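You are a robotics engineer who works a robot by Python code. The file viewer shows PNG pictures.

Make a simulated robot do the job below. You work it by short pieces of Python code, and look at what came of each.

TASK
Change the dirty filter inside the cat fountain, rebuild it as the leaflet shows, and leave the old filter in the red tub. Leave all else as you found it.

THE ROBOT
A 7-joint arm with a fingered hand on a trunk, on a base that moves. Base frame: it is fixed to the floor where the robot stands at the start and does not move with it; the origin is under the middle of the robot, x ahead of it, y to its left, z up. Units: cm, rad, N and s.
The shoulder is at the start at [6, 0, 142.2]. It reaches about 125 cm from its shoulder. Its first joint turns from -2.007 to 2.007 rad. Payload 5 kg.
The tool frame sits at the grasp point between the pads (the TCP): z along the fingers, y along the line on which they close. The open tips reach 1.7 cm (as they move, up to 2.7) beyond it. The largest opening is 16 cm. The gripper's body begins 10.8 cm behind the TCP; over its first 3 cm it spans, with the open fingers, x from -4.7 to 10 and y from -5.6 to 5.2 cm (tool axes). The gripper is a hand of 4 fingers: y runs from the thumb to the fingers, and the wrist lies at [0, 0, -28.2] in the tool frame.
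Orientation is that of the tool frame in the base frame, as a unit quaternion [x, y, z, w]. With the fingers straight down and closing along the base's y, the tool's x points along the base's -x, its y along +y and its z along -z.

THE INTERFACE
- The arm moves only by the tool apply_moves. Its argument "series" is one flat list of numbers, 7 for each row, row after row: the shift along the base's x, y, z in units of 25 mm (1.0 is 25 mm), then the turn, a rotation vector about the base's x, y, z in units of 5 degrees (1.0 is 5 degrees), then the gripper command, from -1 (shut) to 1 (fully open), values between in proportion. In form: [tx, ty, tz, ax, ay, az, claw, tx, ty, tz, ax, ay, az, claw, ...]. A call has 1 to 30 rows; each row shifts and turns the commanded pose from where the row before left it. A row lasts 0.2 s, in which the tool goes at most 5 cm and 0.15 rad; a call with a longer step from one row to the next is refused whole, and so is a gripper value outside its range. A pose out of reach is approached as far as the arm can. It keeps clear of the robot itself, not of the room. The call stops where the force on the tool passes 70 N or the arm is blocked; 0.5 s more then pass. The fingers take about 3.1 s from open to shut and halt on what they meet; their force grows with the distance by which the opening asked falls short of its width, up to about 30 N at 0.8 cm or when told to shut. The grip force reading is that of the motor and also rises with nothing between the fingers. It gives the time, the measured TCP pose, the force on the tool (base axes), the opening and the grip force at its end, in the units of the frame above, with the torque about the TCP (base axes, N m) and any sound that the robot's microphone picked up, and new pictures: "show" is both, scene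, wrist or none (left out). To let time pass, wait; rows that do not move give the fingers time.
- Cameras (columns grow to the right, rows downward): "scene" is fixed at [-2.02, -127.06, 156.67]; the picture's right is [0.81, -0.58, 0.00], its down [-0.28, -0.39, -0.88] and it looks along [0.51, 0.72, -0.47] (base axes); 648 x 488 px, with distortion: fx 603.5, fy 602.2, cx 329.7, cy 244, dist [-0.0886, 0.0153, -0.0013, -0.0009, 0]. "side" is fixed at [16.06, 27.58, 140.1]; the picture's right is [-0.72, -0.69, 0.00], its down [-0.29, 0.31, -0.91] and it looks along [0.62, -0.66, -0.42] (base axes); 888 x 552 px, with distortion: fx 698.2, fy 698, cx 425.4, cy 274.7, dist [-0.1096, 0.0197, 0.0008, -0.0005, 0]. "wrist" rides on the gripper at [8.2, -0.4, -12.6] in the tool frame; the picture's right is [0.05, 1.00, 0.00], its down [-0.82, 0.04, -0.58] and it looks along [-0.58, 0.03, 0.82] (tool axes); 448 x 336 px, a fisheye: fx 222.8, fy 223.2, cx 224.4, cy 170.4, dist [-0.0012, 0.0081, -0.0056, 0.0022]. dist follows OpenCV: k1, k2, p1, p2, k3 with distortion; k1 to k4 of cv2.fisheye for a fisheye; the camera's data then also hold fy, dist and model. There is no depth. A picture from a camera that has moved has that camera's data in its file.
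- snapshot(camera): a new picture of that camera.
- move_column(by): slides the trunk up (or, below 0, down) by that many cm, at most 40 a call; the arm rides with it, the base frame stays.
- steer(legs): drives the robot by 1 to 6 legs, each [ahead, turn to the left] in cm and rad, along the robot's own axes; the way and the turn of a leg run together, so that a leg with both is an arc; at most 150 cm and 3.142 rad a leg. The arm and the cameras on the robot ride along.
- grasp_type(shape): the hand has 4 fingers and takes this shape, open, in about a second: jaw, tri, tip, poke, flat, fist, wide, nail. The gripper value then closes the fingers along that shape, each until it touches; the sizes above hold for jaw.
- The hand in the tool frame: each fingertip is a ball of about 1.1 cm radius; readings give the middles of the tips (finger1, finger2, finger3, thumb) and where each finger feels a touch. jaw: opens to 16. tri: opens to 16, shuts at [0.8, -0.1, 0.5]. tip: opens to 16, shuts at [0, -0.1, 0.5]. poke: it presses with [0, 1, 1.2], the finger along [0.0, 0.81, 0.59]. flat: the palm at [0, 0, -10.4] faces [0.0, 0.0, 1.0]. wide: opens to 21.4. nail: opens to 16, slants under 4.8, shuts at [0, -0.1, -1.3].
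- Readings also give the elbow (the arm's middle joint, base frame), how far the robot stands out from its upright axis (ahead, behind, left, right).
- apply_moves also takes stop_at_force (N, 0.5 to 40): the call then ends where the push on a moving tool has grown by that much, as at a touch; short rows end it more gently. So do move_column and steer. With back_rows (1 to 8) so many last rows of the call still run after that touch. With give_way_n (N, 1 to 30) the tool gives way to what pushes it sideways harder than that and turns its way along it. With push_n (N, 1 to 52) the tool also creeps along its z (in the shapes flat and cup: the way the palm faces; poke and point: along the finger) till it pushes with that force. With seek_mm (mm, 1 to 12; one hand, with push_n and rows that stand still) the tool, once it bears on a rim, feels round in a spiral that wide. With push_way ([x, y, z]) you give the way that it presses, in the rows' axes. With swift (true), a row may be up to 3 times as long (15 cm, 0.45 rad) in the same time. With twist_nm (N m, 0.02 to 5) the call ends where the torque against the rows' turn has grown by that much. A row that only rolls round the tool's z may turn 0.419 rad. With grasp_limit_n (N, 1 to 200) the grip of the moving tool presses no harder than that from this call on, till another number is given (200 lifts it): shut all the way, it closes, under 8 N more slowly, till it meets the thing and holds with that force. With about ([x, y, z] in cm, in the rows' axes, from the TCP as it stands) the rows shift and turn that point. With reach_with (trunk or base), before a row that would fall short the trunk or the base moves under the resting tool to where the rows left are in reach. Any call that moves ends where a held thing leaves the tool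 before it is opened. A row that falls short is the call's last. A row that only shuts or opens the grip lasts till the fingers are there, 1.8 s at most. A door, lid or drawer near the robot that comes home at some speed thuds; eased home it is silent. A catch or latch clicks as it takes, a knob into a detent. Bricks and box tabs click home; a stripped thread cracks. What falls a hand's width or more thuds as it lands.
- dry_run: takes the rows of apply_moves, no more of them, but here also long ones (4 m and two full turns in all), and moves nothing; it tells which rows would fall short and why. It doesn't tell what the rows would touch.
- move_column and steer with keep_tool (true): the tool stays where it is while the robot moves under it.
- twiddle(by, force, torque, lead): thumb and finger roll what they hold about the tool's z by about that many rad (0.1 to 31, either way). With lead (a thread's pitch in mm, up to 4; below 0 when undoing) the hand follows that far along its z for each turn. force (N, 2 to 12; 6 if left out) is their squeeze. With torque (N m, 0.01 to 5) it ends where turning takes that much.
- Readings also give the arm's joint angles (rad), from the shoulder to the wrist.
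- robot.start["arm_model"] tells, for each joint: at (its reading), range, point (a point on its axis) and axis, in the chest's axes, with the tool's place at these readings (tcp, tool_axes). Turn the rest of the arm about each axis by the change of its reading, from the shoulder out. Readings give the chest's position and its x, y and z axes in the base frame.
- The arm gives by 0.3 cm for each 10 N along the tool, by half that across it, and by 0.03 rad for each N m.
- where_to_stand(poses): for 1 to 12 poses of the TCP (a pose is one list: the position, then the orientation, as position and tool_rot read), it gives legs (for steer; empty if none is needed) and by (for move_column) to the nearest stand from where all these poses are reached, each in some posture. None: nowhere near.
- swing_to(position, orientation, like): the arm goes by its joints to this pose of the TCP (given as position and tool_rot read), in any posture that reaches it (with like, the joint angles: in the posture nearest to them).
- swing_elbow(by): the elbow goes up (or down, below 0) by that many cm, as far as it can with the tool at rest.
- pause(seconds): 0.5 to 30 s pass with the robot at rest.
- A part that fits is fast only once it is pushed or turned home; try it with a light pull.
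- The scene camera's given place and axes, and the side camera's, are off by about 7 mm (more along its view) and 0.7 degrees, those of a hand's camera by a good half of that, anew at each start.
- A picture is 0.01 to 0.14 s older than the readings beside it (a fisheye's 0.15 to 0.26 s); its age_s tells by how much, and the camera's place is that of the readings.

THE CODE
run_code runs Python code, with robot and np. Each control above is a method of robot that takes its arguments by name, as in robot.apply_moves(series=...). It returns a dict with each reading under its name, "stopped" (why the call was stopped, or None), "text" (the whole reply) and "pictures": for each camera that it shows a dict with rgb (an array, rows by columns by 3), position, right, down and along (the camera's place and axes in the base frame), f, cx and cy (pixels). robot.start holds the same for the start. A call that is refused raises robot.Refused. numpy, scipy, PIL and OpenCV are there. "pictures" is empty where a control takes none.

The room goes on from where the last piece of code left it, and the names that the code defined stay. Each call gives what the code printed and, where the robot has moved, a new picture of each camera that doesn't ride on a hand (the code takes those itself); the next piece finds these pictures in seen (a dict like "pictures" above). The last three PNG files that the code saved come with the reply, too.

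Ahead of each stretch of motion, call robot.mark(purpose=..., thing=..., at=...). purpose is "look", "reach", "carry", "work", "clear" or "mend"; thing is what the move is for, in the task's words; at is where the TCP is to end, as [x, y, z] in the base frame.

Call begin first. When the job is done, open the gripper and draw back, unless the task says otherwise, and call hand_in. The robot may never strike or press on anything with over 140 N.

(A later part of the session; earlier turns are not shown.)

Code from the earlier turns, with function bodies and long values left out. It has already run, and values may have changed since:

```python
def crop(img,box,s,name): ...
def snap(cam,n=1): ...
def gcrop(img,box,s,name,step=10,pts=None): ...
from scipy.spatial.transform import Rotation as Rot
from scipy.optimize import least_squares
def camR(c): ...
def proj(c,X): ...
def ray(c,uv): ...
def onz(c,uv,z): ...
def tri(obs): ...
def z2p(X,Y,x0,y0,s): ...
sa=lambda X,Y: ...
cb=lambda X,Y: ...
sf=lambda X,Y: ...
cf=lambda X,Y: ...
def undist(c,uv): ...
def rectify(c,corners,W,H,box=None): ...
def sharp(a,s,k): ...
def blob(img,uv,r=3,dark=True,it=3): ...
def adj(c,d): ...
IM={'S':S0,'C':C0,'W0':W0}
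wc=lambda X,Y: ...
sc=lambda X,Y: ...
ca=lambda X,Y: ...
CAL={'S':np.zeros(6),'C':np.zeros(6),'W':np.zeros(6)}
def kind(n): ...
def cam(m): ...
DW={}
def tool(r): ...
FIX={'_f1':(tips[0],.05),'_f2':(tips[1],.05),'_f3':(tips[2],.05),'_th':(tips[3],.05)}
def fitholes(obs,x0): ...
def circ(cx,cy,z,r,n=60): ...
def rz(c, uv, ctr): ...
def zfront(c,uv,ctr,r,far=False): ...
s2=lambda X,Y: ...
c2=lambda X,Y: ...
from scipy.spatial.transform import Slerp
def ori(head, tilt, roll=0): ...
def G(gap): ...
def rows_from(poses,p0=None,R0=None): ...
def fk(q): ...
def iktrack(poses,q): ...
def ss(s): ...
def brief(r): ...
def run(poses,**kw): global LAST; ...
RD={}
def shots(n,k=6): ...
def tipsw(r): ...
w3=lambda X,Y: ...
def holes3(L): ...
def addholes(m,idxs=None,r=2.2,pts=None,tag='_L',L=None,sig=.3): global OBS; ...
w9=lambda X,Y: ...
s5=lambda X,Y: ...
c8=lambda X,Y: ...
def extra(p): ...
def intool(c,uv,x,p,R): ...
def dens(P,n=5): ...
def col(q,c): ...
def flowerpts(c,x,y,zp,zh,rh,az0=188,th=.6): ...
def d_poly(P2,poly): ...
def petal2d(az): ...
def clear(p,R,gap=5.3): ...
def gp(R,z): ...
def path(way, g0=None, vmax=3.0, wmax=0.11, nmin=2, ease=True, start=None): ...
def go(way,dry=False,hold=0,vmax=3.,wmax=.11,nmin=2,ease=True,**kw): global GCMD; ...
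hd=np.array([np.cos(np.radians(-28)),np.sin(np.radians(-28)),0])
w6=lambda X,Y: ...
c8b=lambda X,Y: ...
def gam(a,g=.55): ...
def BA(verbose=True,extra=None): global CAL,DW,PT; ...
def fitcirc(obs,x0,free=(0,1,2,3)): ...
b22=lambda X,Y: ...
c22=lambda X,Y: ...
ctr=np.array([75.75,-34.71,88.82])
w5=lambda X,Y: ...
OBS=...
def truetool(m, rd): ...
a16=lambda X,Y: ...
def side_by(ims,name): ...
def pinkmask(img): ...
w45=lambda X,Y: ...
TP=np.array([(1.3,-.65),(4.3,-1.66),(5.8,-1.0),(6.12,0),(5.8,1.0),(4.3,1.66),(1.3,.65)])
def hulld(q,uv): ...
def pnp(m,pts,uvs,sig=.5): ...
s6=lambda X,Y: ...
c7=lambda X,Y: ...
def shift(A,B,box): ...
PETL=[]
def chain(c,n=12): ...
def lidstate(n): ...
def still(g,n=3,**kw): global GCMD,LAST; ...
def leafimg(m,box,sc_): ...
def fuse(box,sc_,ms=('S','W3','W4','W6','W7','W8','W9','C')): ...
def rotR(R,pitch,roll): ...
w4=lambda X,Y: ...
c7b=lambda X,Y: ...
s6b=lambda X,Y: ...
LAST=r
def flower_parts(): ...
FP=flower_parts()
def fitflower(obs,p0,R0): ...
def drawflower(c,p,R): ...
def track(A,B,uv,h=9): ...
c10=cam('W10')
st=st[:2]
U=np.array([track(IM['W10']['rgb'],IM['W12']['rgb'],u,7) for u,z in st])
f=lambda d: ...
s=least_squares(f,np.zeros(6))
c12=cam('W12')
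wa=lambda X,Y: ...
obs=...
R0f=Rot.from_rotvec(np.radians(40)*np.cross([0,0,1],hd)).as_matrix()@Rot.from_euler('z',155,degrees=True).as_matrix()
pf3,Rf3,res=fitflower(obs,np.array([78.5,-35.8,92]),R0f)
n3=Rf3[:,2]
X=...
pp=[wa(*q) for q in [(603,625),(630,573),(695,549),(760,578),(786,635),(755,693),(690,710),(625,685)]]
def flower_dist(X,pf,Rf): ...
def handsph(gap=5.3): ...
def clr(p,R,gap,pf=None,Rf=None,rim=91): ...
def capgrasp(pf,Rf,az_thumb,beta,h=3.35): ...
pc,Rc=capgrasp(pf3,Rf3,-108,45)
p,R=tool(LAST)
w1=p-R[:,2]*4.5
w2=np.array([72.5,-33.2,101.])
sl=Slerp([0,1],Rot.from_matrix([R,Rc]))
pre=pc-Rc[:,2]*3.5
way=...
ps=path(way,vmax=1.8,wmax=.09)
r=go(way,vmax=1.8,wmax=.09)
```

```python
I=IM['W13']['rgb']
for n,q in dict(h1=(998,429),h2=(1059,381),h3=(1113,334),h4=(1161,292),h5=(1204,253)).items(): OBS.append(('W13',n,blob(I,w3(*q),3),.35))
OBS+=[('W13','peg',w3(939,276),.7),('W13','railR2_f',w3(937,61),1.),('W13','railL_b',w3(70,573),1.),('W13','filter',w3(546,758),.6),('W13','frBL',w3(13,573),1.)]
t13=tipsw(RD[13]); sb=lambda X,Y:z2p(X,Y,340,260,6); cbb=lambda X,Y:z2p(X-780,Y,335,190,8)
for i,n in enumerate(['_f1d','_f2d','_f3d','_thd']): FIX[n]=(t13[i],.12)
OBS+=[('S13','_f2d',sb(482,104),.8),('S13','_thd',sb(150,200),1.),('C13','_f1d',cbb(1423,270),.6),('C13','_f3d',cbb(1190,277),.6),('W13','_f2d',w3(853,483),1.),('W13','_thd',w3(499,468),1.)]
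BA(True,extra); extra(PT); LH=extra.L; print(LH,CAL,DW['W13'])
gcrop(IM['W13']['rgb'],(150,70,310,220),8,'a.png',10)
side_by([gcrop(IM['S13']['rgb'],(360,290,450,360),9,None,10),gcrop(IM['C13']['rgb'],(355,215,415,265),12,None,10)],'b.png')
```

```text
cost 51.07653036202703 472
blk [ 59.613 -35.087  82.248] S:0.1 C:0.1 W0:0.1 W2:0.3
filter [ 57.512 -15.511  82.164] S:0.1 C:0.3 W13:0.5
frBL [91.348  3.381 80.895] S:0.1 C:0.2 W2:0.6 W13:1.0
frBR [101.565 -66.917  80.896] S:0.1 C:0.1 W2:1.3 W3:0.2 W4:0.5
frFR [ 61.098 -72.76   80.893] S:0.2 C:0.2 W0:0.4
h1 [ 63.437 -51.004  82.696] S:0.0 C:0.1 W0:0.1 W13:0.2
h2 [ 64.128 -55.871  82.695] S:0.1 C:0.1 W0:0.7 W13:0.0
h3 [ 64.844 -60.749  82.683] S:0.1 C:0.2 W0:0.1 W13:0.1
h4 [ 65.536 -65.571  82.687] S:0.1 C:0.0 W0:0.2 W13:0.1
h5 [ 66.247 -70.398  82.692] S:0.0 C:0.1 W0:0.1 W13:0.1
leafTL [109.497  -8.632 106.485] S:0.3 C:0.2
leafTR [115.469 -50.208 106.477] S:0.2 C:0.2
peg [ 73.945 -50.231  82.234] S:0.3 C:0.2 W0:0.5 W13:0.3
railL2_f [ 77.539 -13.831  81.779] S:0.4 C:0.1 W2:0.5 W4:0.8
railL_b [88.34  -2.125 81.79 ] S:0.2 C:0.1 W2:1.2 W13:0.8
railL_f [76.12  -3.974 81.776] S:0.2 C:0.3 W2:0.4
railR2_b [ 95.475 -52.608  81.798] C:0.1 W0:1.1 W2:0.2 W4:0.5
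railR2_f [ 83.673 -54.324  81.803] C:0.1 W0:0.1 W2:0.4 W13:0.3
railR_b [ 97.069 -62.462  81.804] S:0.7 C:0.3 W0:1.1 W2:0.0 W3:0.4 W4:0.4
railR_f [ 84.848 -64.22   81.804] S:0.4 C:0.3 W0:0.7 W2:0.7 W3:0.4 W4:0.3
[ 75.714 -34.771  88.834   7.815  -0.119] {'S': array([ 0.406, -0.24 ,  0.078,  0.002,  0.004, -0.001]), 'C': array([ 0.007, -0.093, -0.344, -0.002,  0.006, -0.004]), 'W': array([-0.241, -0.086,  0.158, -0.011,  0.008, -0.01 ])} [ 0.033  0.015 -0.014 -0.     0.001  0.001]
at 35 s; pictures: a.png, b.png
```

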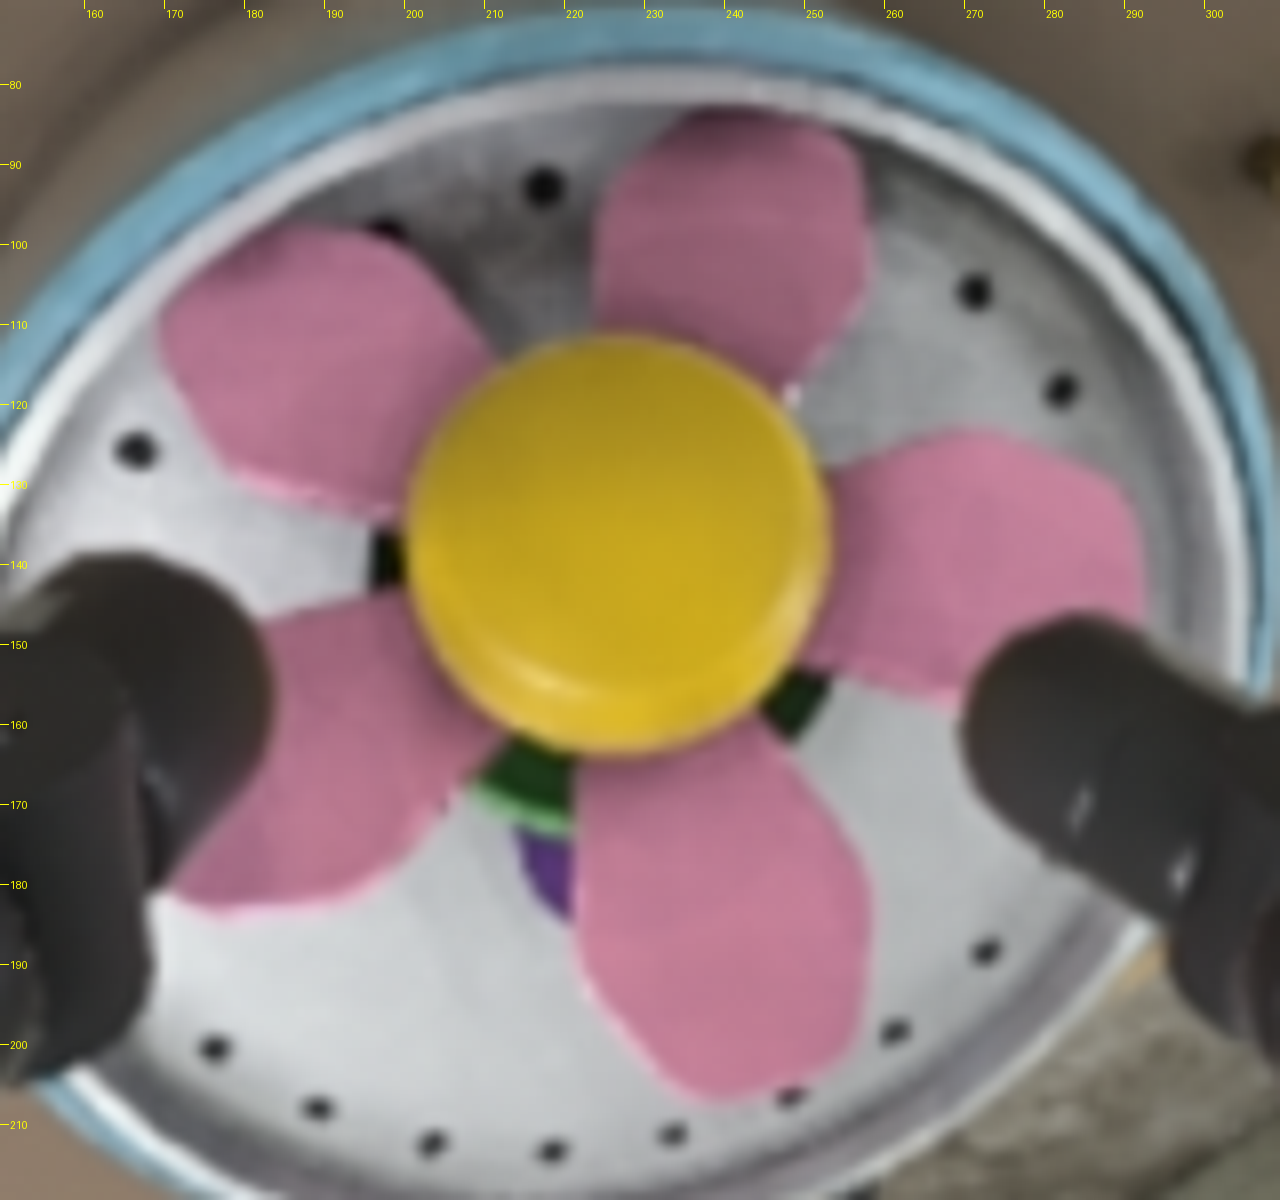

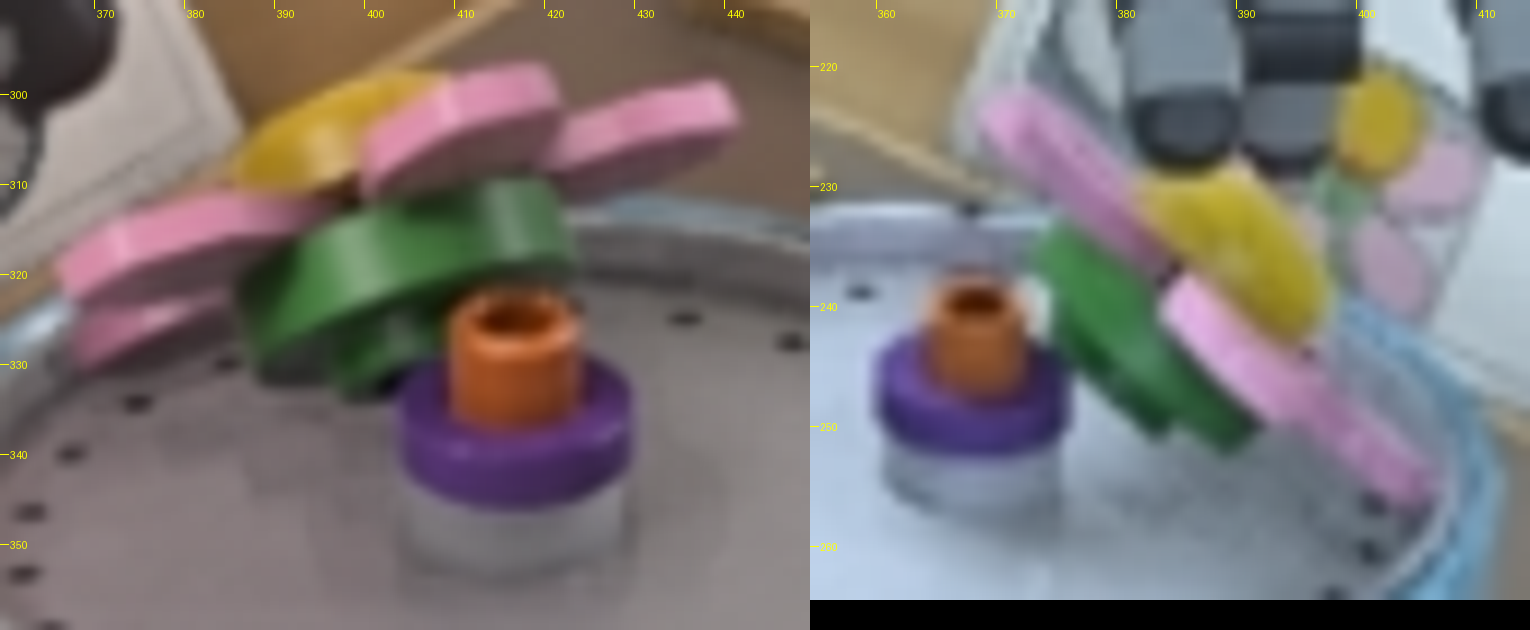

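```python
FP[5]=np.r_[circ(0,0,2.32,2.2,36),circ(0,0,3.35,2.2,36),circ(0,0,3.62,2.02,36),circ(0,0,3.85,1.45,36),circ(0,0,4.05,.4,36)]
w8=lambda X,Y:z2p(X,Y,150,70,8); s9=lambda X,Y:z2p(X,Y,360,290,9); c12_=lambda X,Y:z2p(X-810,Y,355,215,12)
obs=[(cam('W13'),[w8(*q) for q in [(160,330),(215,265),(300,223),(400,243),(470,325),(200,430),(300,500),(594,290),(610,190),(720,110),(850,150),(873,260),(830,345),(900,445),(980,428),(1110,480),(1143,580),(900,695),(820,805),(873,920),(850,1060),(730,1103),(620,1030),(574,900),(380,880),(230,918),(320,605)]],'p'),
(cam('W13'),[w8(*q) for q in [(406,540),(468,395),(620,333),(770,395),(832,545),(770,697),(620,757),(468,697)]],'c'),
(cam('S'),[s9(*q) for q in [(55,275),(120,222),(230,190),(75,362),(130,355),(400,105),(530,63),(558,95),(620,112),(715,80),(738,115),(650,178)]],'p'),
(cam('S'),[s9(*q) for q in [(234,170),(270,125),(330,87),(400,70)]],'c'),
(cam('S'),[s9(*q) for q in [(235,305),(255,378),(300,385),(578,250),(560,190)]],'h'),(cam('S'),[s9(*q) for q in [(335,397),(370,402)]],'b'),
(cam('C'),[c12_(*q) for q in [(978,120),(1015,85),(1075,122),(1030,180),(1435,480),(1410,507),(1360,475),(1370,400)]],'p'),
(cam('C'),[c12_(*q) for q in [(1270,205),(1315,255),(1331,300)]],'c'),
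(cam('C'),[c12_(*q) for q in [(1035,260),(1235,455),(1265,432)]],'h'),(cam('C'),[c12_(*q) for q in [(1158,438),(1100,385)]],'b')]
pf4,Rf4,res=fitflower(obs,pf3,Rf3); print(pf4,Rf4[:,2],np.degrees(Rot.from_matrix(Rf4@Rf3.T).as_rotvec()),np.round(res,1))
pc,Rc=capgrasp(pf4,Rf4,-108,45,3.35); pt,Rt=truetool('W13',RD[13]); print(pc,pt,pt-tool(LAST)[0],np.degrees(Rot.from_matrix(Rc@Rt.T).as_rotvec()))
print('pipe top',tri([(cam('S'),s9(515,318)),(cam('C'),c12_(975,300))]))
```

```text
[ 78.936 -35.714  90.959] [ 0.666 -0.228  0.71 ] [ 0.801 -0.277  1.695] [-0.3 -2.6 -1.1 -0.9  0.2  0.6  0.9  0.3 -1.4 -1.3 -0.   0.6  0.8  1.7  1.1  1.1 -1.2 -0.4  0.3 -0.7  0.2 -0.2 -0.3  1.2 -2.1 -2.9  2.  -0.2 -0.8 -0.3 -0.1
  0.1  0.8  0.2  0.2  1.  -0.3 -0.1  0.2 -2.6  0.7  0.4 -0.2 -1.3 -0.2 -0.1  0.1 -0.8 -0.4  0.3  0.4  0.1  0.5 -0.5  1.2  1.6  1.1 -0.9 -0.   0.  -0.1  0.2
  0.2 -0.7  0.   1.  -0.6 -0.3 -0.5 -0.3  0.3  0.8  0.  -0.8]
[ 81.211 -36.381  93.826] [ 81.537 -35.819  97.3  ] [-0.023 -0.029  0.03 ] [ 0.239 -0.558  1.651]
pipe top (array([ 75.813, -34.738,  92.705]), [array([0.002, 0.004]), array([ 0.002, -0.003])])
at 35 s; pictures: none, as the robot has not moved
```

```python
off=pt-tool(LAST)[0]
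r=go([(pc-off,Rc,G(6))],vmax=.6,stop_at_force=2.5)
shots(14,6)
def autopnp(m,names,ref,h=6):
    pass
I=IM['W14']['rgb']
q=proj(cam('W14'),[PT[n] for n in('h1','h2','h3','h4','h5')]); print(q)
gcrop(I,(0,0,448,336),3,'a.png',20,drawflower(cam('W14'),pf4,Rf4)+col(proj(cam('W14'),np.r_[tipsw(r),[v for k,v in PT.items() if k[0]!='_']]),(255,255,0)))
side_by([gcrop(IM['S14']['rgb'],(350,270,450,360),8,None,10,col(proj(cam('S'),tipsw(r)),(255,255,0))),gcrop(IM['C14']['rgb'],(355,205,425,270),10,None,10,col(proj(cam('C'),tipsw(r)),(255,255,0)))],'b.png')
print((tipsw(r)-pf4)@Rf4)
```

```text
stopped : None | t : 36.8 | position : [81.33, -36.33, 93.91] | tool_rot : [0.957, -0.268, -0.016, 0.11] | wrist_force : [-0.1, 0.2, -0.4] | torque : [-0.02, 0.02, 0.04] | finger_gap : 5.98 | grasp_force : 0.1 | fingertips : [[3.04, 12.4, -1.51], [0.06, 4.0, 0.57], [-2.99, 12.38, -1.54], [-0.06, -4.18, 0.45]] | touch : [None, [-0.63, 4.05, 1.87], None, None] | joint angles : [0.838, 1.546, 1.023, 1.114, 1.665, -1.232, -0.749] | joints allow a turn about the tool's z of : [3.665, -2.094] | chest position : [0.06, -0.02, 142.32] | 
  err to goal [0.096 0.022 0.114] [-0.494  0.194 -0.039]
[[338.116 156.107]
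 [359.564 138.961]
 [378.815 122.704]
 [395.667 108.039]
 [410.406  94.653]]
[[ 3.212 11.891  7.123]
 [ 1.166  3.742  3.495]
 [ 7.274 10.546  2.875]
 [-1.255 -4.073  3.446]]
at 37 s; pictures: scene, side, a.png, b.png
```

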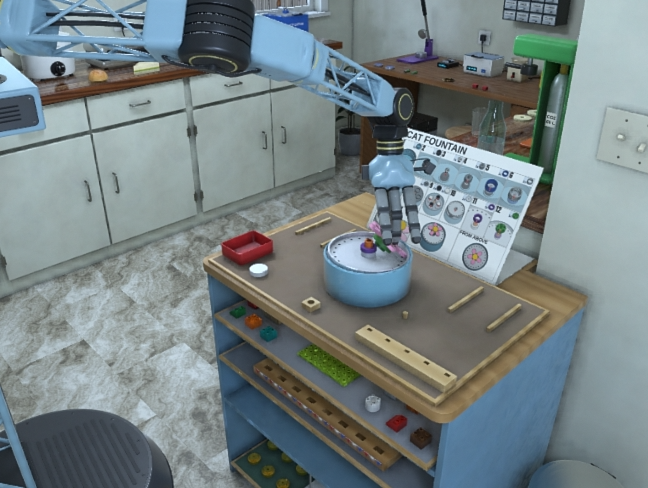

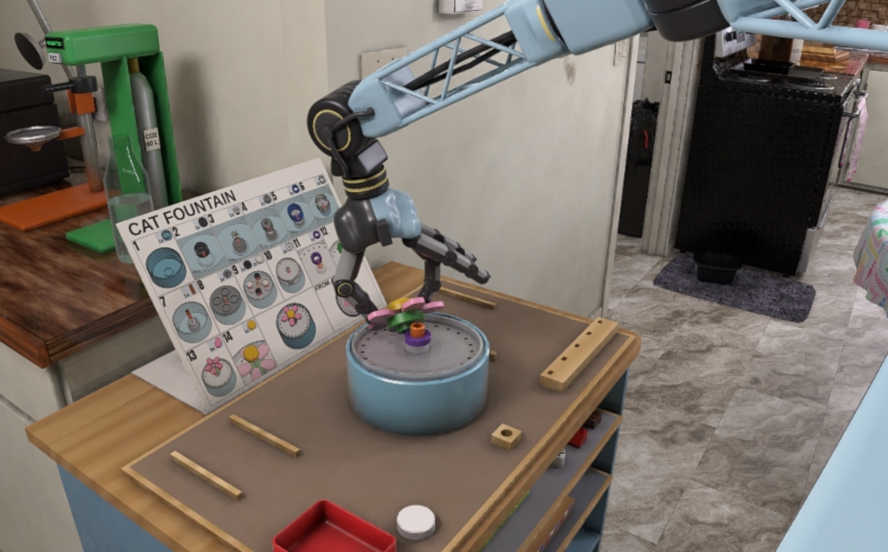

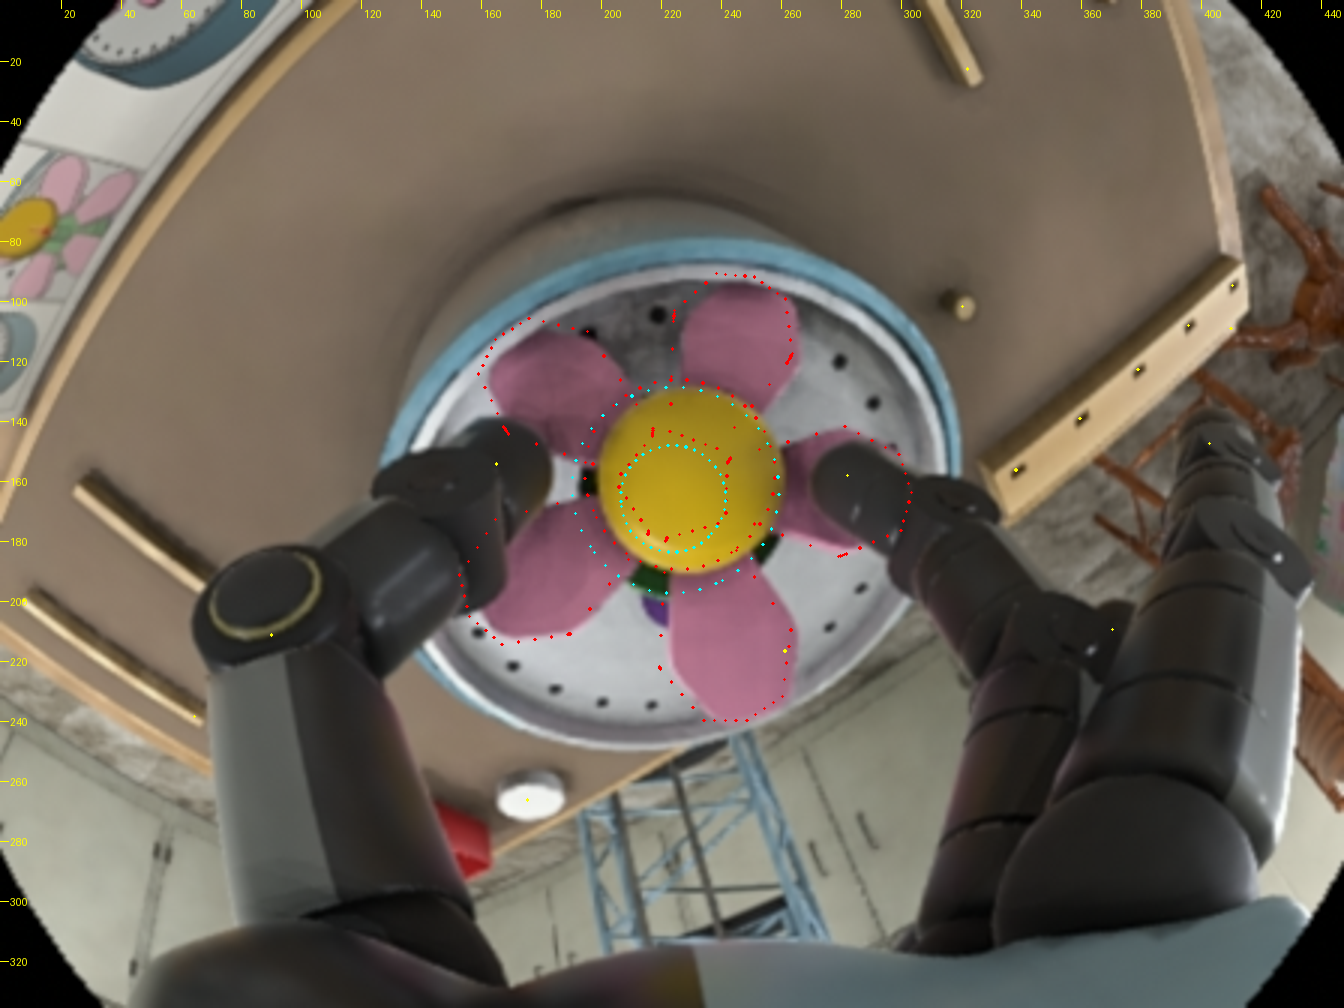

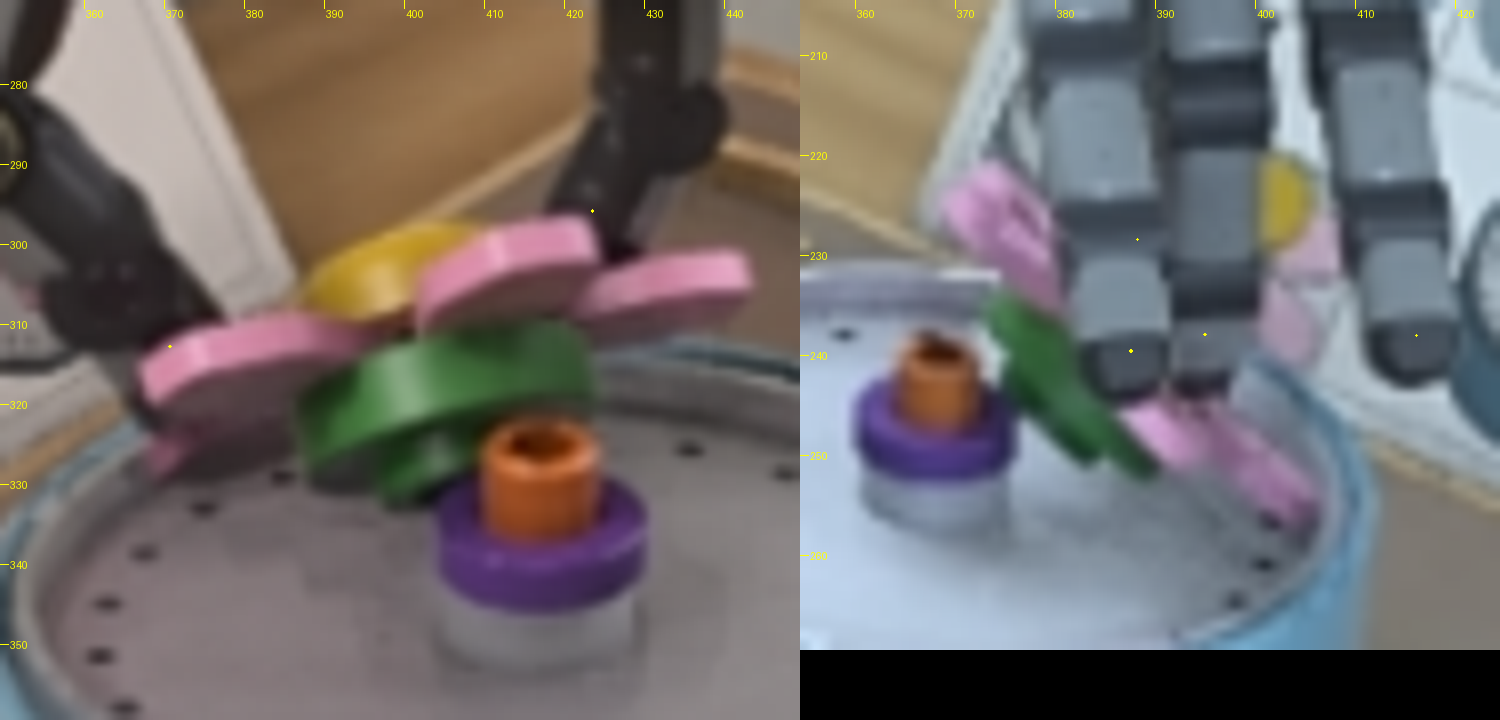

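```python
p,R=tool(LAST); q=p+R@np.array([-.05,.15,0])
r=run([(q,R,G(5.4)),(q,R,G(4.9)),(q,R,-1.),(q,R,-1.),(q,R,-1.)],grasp_limit_n=4); GCMD=-1.
shots(15,4)
gcrop(IM['W15']['rgb'],(140,80,320,250),6,'a.png',10,col(proj(adj(IM['W15'],CAL['W']),tipsw(r)),(255,255,0)))
side_by([gcrop(IM['S15']['rgb'],(350,270,450,360),8,None,10,col(proj(cam('S'),tipsw(r)),(255,255,0))),gcrop(IM['C15']['rgb'],(355,205,425,270),10,None,10,col(proj(cam('C'),tipsw(r)),(255,255,0)))],'b.png')
```

```text
stopped : None | t : 38.6 | position : [81.13, -36.36, 93.99] | tool_rot : [0.957, -0.269, -0.015, 0.11] | wrist_force : [1.2, -1.8, 3.0] | mean force : [1.33, -1.16, 2.39] | torque : [-0.01, -0.01, 0.07] | finger_gap : 4.13 | grasp_force : 4.0 | fingertips : [[2.97, 10.5, -0.07], [-0.04, 3.09, 0.71], [-3.07, 10.41, -0.14], [-0.02, -3.3, 0.34]] | touch : [None, [-0.41, 2.6, 1.32], None, [-0.14, -2.77, 1.15]] | joint angles : [0.841, 1.545, 1.023, 1.119, 1.663, -1.23, -0.747] | joints allow a turn about the tool's z of : [3.665, -2.269] | chest position : [0.05, -0.02, 142.32] | 
  err to goal [-0.081  0.069  0.049] [-0.033 -0.122 -0.097]
at 39 s; pictures: scene, side, a.png, b.png
```

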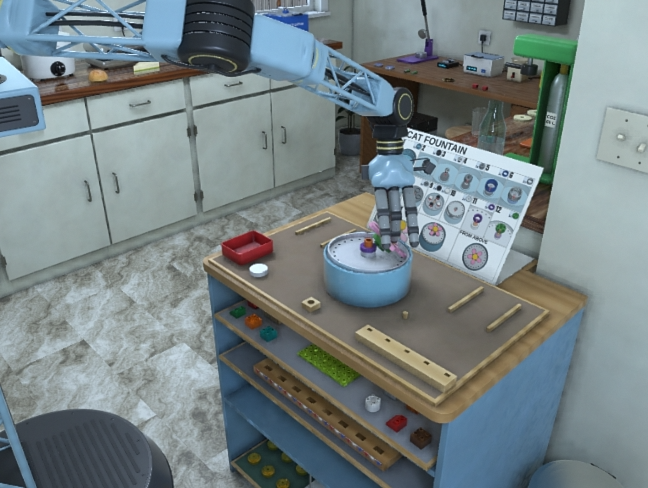

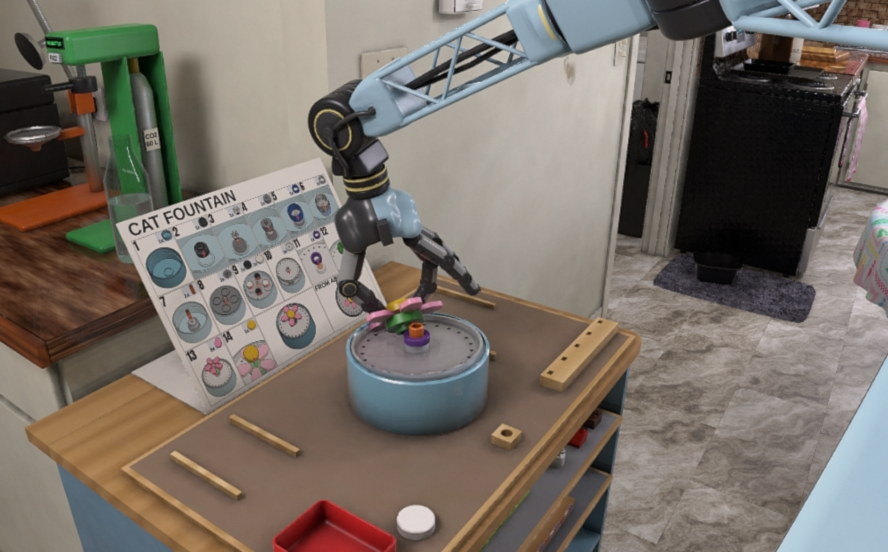

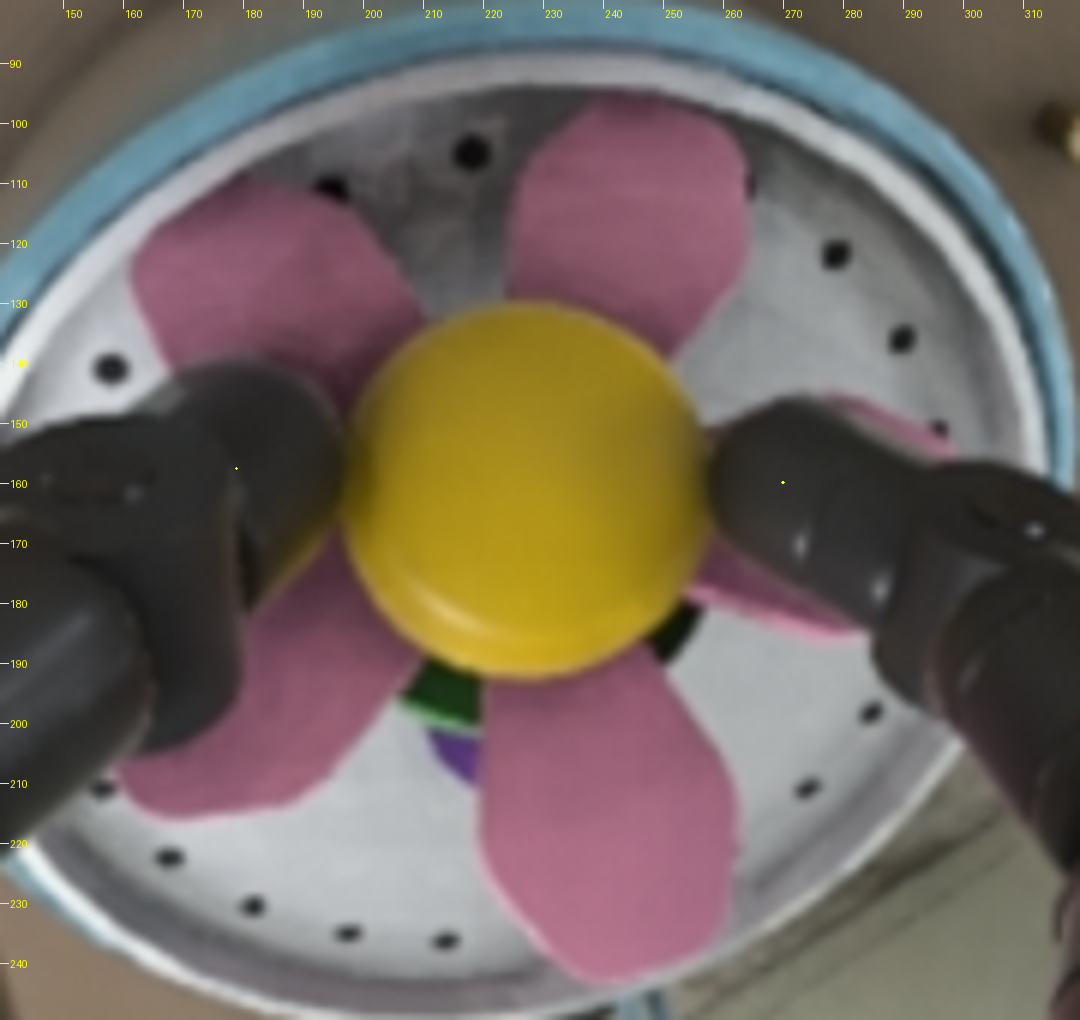

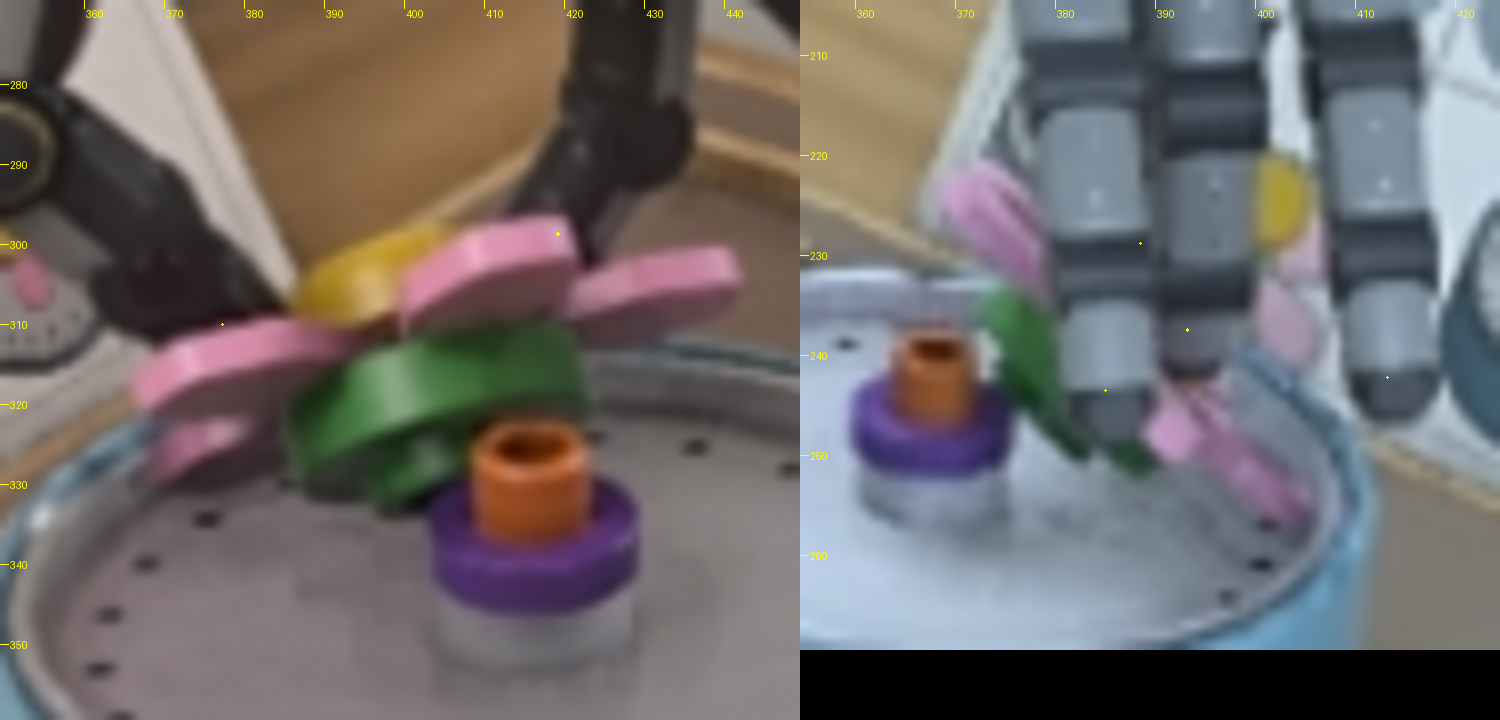

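```python
p,R=tool(LAST)
robot.mark(purpose='carry',thing='flower of the cat fountain',at=[77,-61,85])
r=run([(p+[0,0,z],R,-1.) for z in (.15,.4,.8,1.3,1.8,2.2,2.2)],grasp_limit_n=6)
shots(16,4); lidstate(16)
gcrop(IM['W16']['rgb'],(140,80,320,250),6,'a.png',10,col(proj(adj(IM['W16'],CAL['W']),tipsw(r)),(255,255,0)))
side_by([gcrop(IM['S16']['rgb'],(345,260,460,385),6.5,None,10),gcrop(IM['C16']['rgb'],(335,200,425,280),8.5,None,10)],'b.png')
```

```text
stopped : stopped in row 7: the held thing left the tool; the commanded pose is now the measured one | t : 40.5 | position : [81.16, -36.38, 95.85] | tool_rot : [0.957, -0.269, -0.015, 0.109] | wrist_force : [0.1, -0.2, 0.7] | torque : [0.04, 0.02, 0.06] | finger_gap : 2.65 | grasp_force : 0.1 | fingertips : [[3.1, 12.29, -1.46], [-0.06, 2.37, 0.61], [-2.95, 12.31, -1.45], [0.01, -2.56, 0.37]] | touch : [None, None, None, [-0.35, -1.84, 1.37]] | joint angles : [0.85, 1.518, 1.03, 1.14, 1.676, -1.244, -0.745] | joints allow a turn about the tool's z of : [3.84, -2.269] | chest position : [0.07, -0.03, 142.31] | stopped in row 7 : the held thing left the tool; the commanded pose is now the measured one | 
  err to goal [ 0.03 -0.02 -0.34] [ 0.11  -0.031 -0.002]
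bowl (array([-0.04,  0.03], dtype=float32), 0.999)
S [[0.6, 0.0], [-0.2, -0.6], [-1.0, -1.0], [-1.8, -1.2]]
C [[2.4, 0.1], [-2.2, 0.2], [-2.1, 2.9], [2.1, 3.1], [-0.3, 1.7]]
at 41 s; pictures: scene, side, a.png, b.png
```

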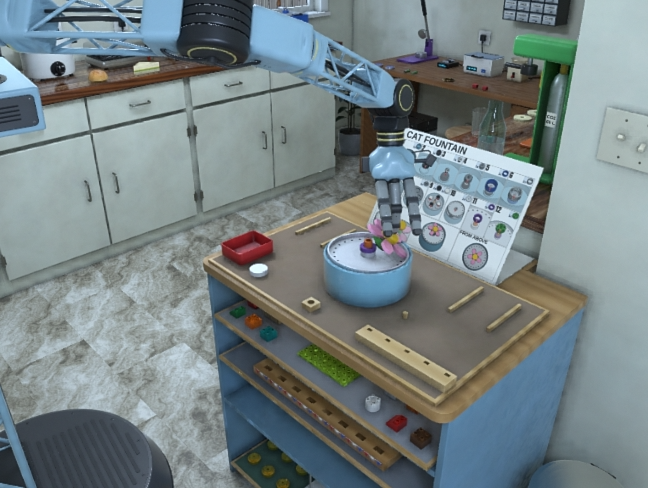

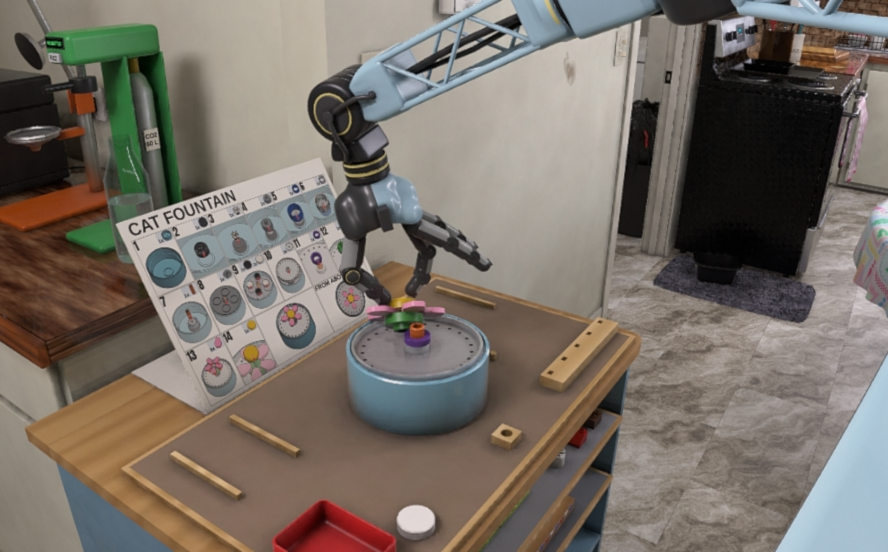

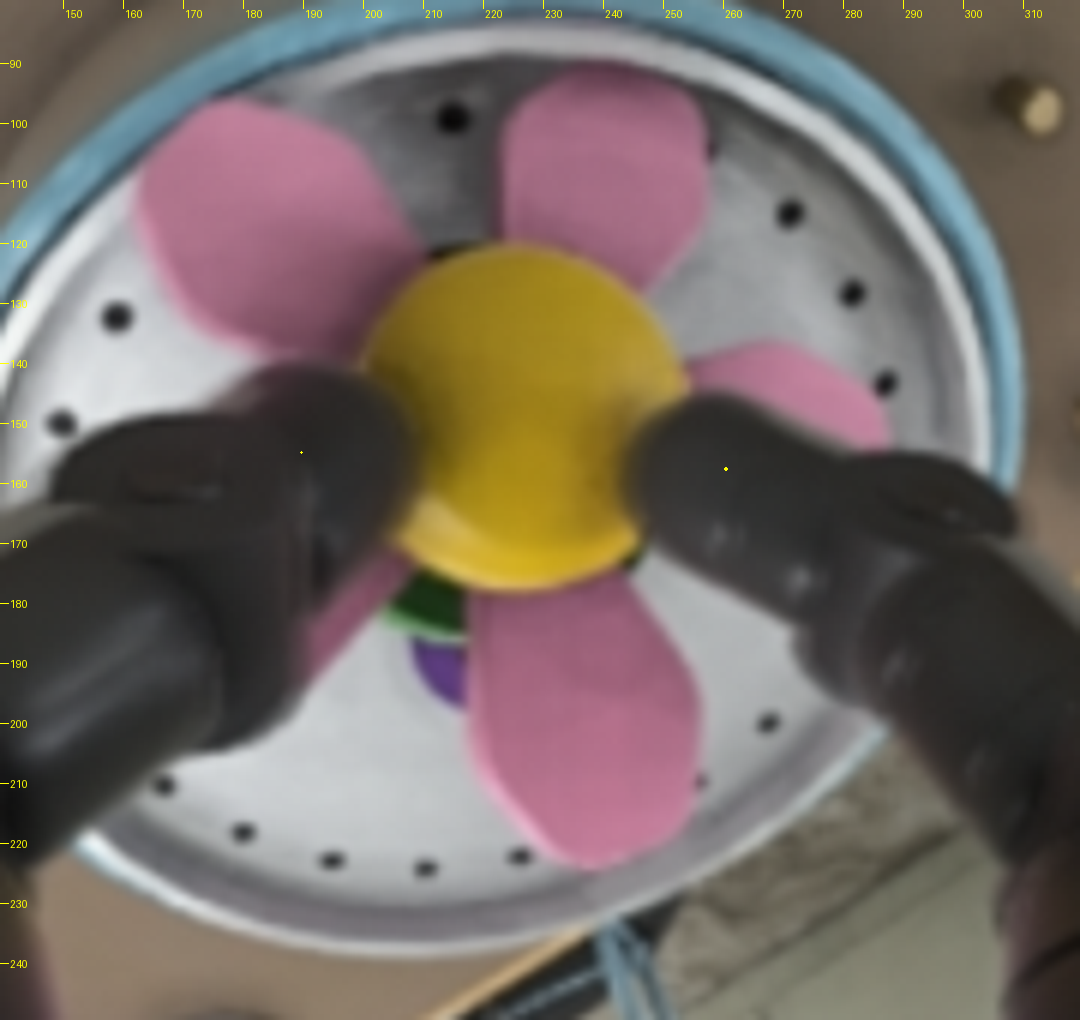

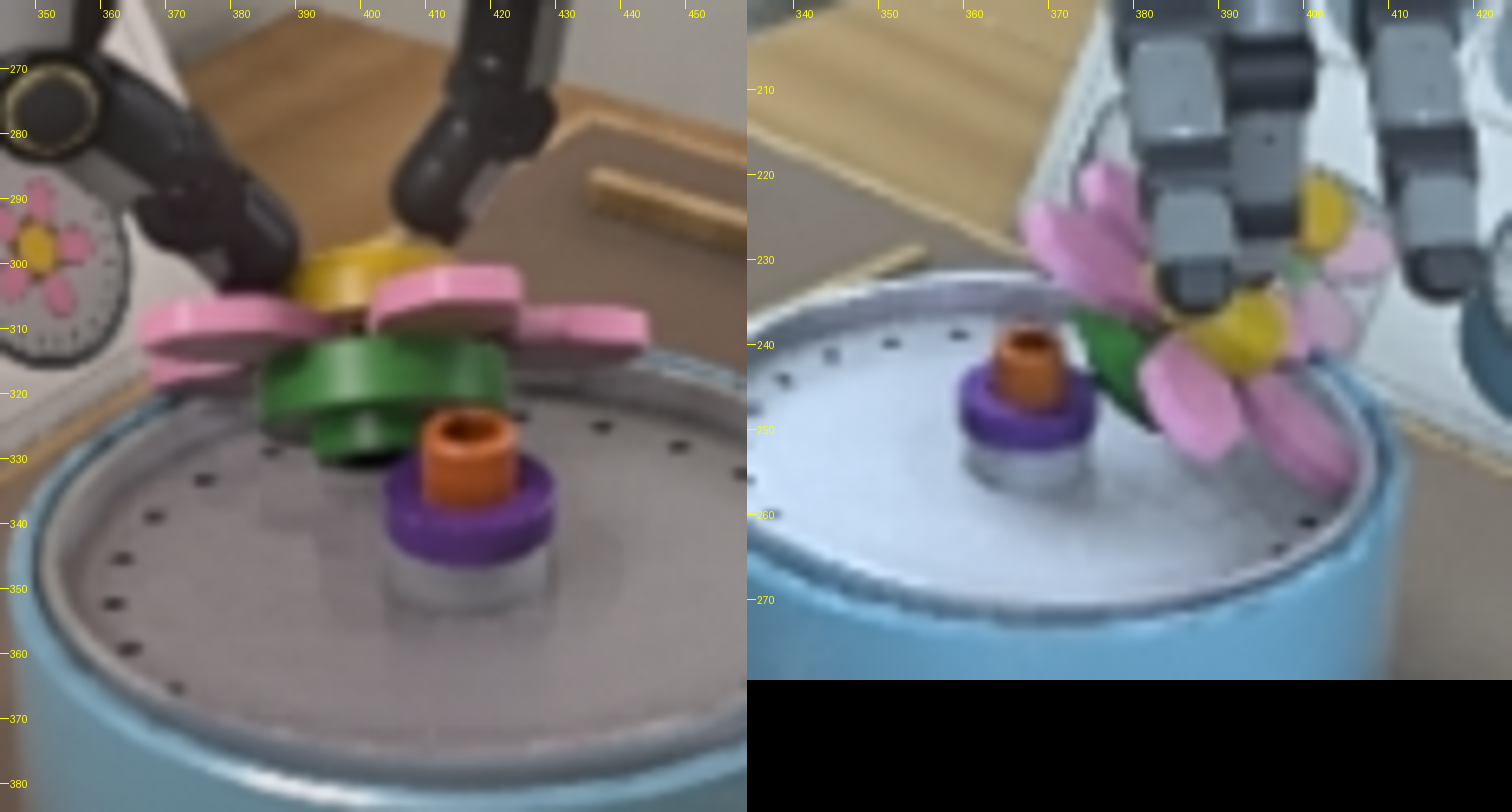

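```python
def pnpauto(m,extra_pts=()):
    I=IM[m]['rgb']; DW.pop(m,None); P=[];U=[]
    for n in('h1','h2','h3','h4','h5'):
        q=proj(cam(m),PT[n])[0]
        if 8<q[0]<440 and 8<q[1]<328:
            u=blob(I,q,3)
            if np.linalg.norm(u-q)<3: P.append(PT[n]);U.append(u)
    for X,u in extra_pts: P.append(X);U.append(u)
    d,e=pnp(m,np.array(P),np.array(U)); print(m,len(P),d,e)
wb=lambda X,Y:z2p(X,Y,140,80,6); s8=lambda X,Y:z2p(X,Y,350,270,8); c10_=lambda X,Y:z2p(X-800,Y,355,205,10)
pnpauto('W15')
obs=[(cam('W15'),[wb(*q) for q in [(131,270),(180,210),(265,183),(350,215),(400,280),(150,345),(508,260),(530,155),(620,95),(720,120),(750,220),(705,320),(840,397),(930,425),(830,637),(740,612),(700,720),(740,830),(715,945),(610,985),(520,915),(478,820),(310,795),(180,820),(120,780),(380,710)]],'p'),
(cam('W15'),[wb(*q) for q in [(395,358),(525,300),(655,355),(660,622),(525,679),(395,622)]],'c'),
(cam('S'),[s8(*q) for q in [(132,385),(200,335),(290,318),(155,480),(215,470),(440,245),(545,214),(573,240),(640,258),(725,246),(741,280),(660,340)]],'p'),
(cam('S'),[s8(*q) for q in [(293,305),(330,265),(380,237),(430,222)]],'c'),
(cam('S'),[s8(*q) for q in [(288,420),(305,490),(350,502),(590,400)]],'h'),(cam('S'),[s8(*q) for q in [(380,512),(410,515)]],'b'),
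(cam('C'),[c10_(*q) for q in [(940,200),(985,163),(1030,195),(985,260),(1315,500),(1290,528)]],'p'),
(cam('C'),[c10_(*q) for q in [(985,300),(1140,477)]],'h')]
pf5,Rf5,res=fitflower(obs,pf4,Rf4); print(pf5,Rf5[:,2],np.round(res,1))
pt,Rt=truetool('W15',RD[15]); T=(pt+np.array(RD[15]['fingertips'])@Rt.T-pf5)@Rf5
print(T[[1,3]],np.hypot(T[:,0],T[:,1])[[1,3]], 'beta',np.degrees(np.arcsin(-Rt[:,2]@Rf5[:,2])))
gcrop(gam(IM['S16']['rgb'],.5),(360,270,425,320),18,'a.png',5,col(proj(cam('S'),tipsw(RD[16])),(255,255,0)))
gcrop(gam(IM['S13']['rgb'],.5),(335,245,440,310),12,'b.png',5,col(proj(cam('S'),tipsw(RD[13])),(255,255,0)))
```

```text
W15 4 [-0.02  -0.034  0.01   0.002 -0.001 -0.001] 0.15802089282340148
[ 78.826 -35.625  91.085] [ 0.655 -0.264  0.708] [-0.1 -1.6 -0.3 -0.6  0.4  0.7  0.5 -0.5 -0.5  1.4  0.6  1.1  0.5  1.9 -2.1 -0.4  0.9 -0.4  0.7  1.1 -0.   1.4 -0.5 -0.7 -0.5 -0.1 -0.6 -0.  -0.8  0.1  0.4
  0.   0.4  0.1 -0.  -0.3 -2.   0.7  0.4 -0.9 -0.9 -1.  -0.5  1.7 -0.9 -0.8 -0.3  0.1  0.2  0.7  0.1 -0.2  0.8 -0.8 -0.2 -0.3  0.2  0.6  0.4 -0.3  0.2  0.2]
[[ 0.778  2.887  3.352]
 [-0.979 -3.268  3.384]] [2.99  3.411] beta 43.90741903105656
at 41 s; pictures: a.png, b.png
```

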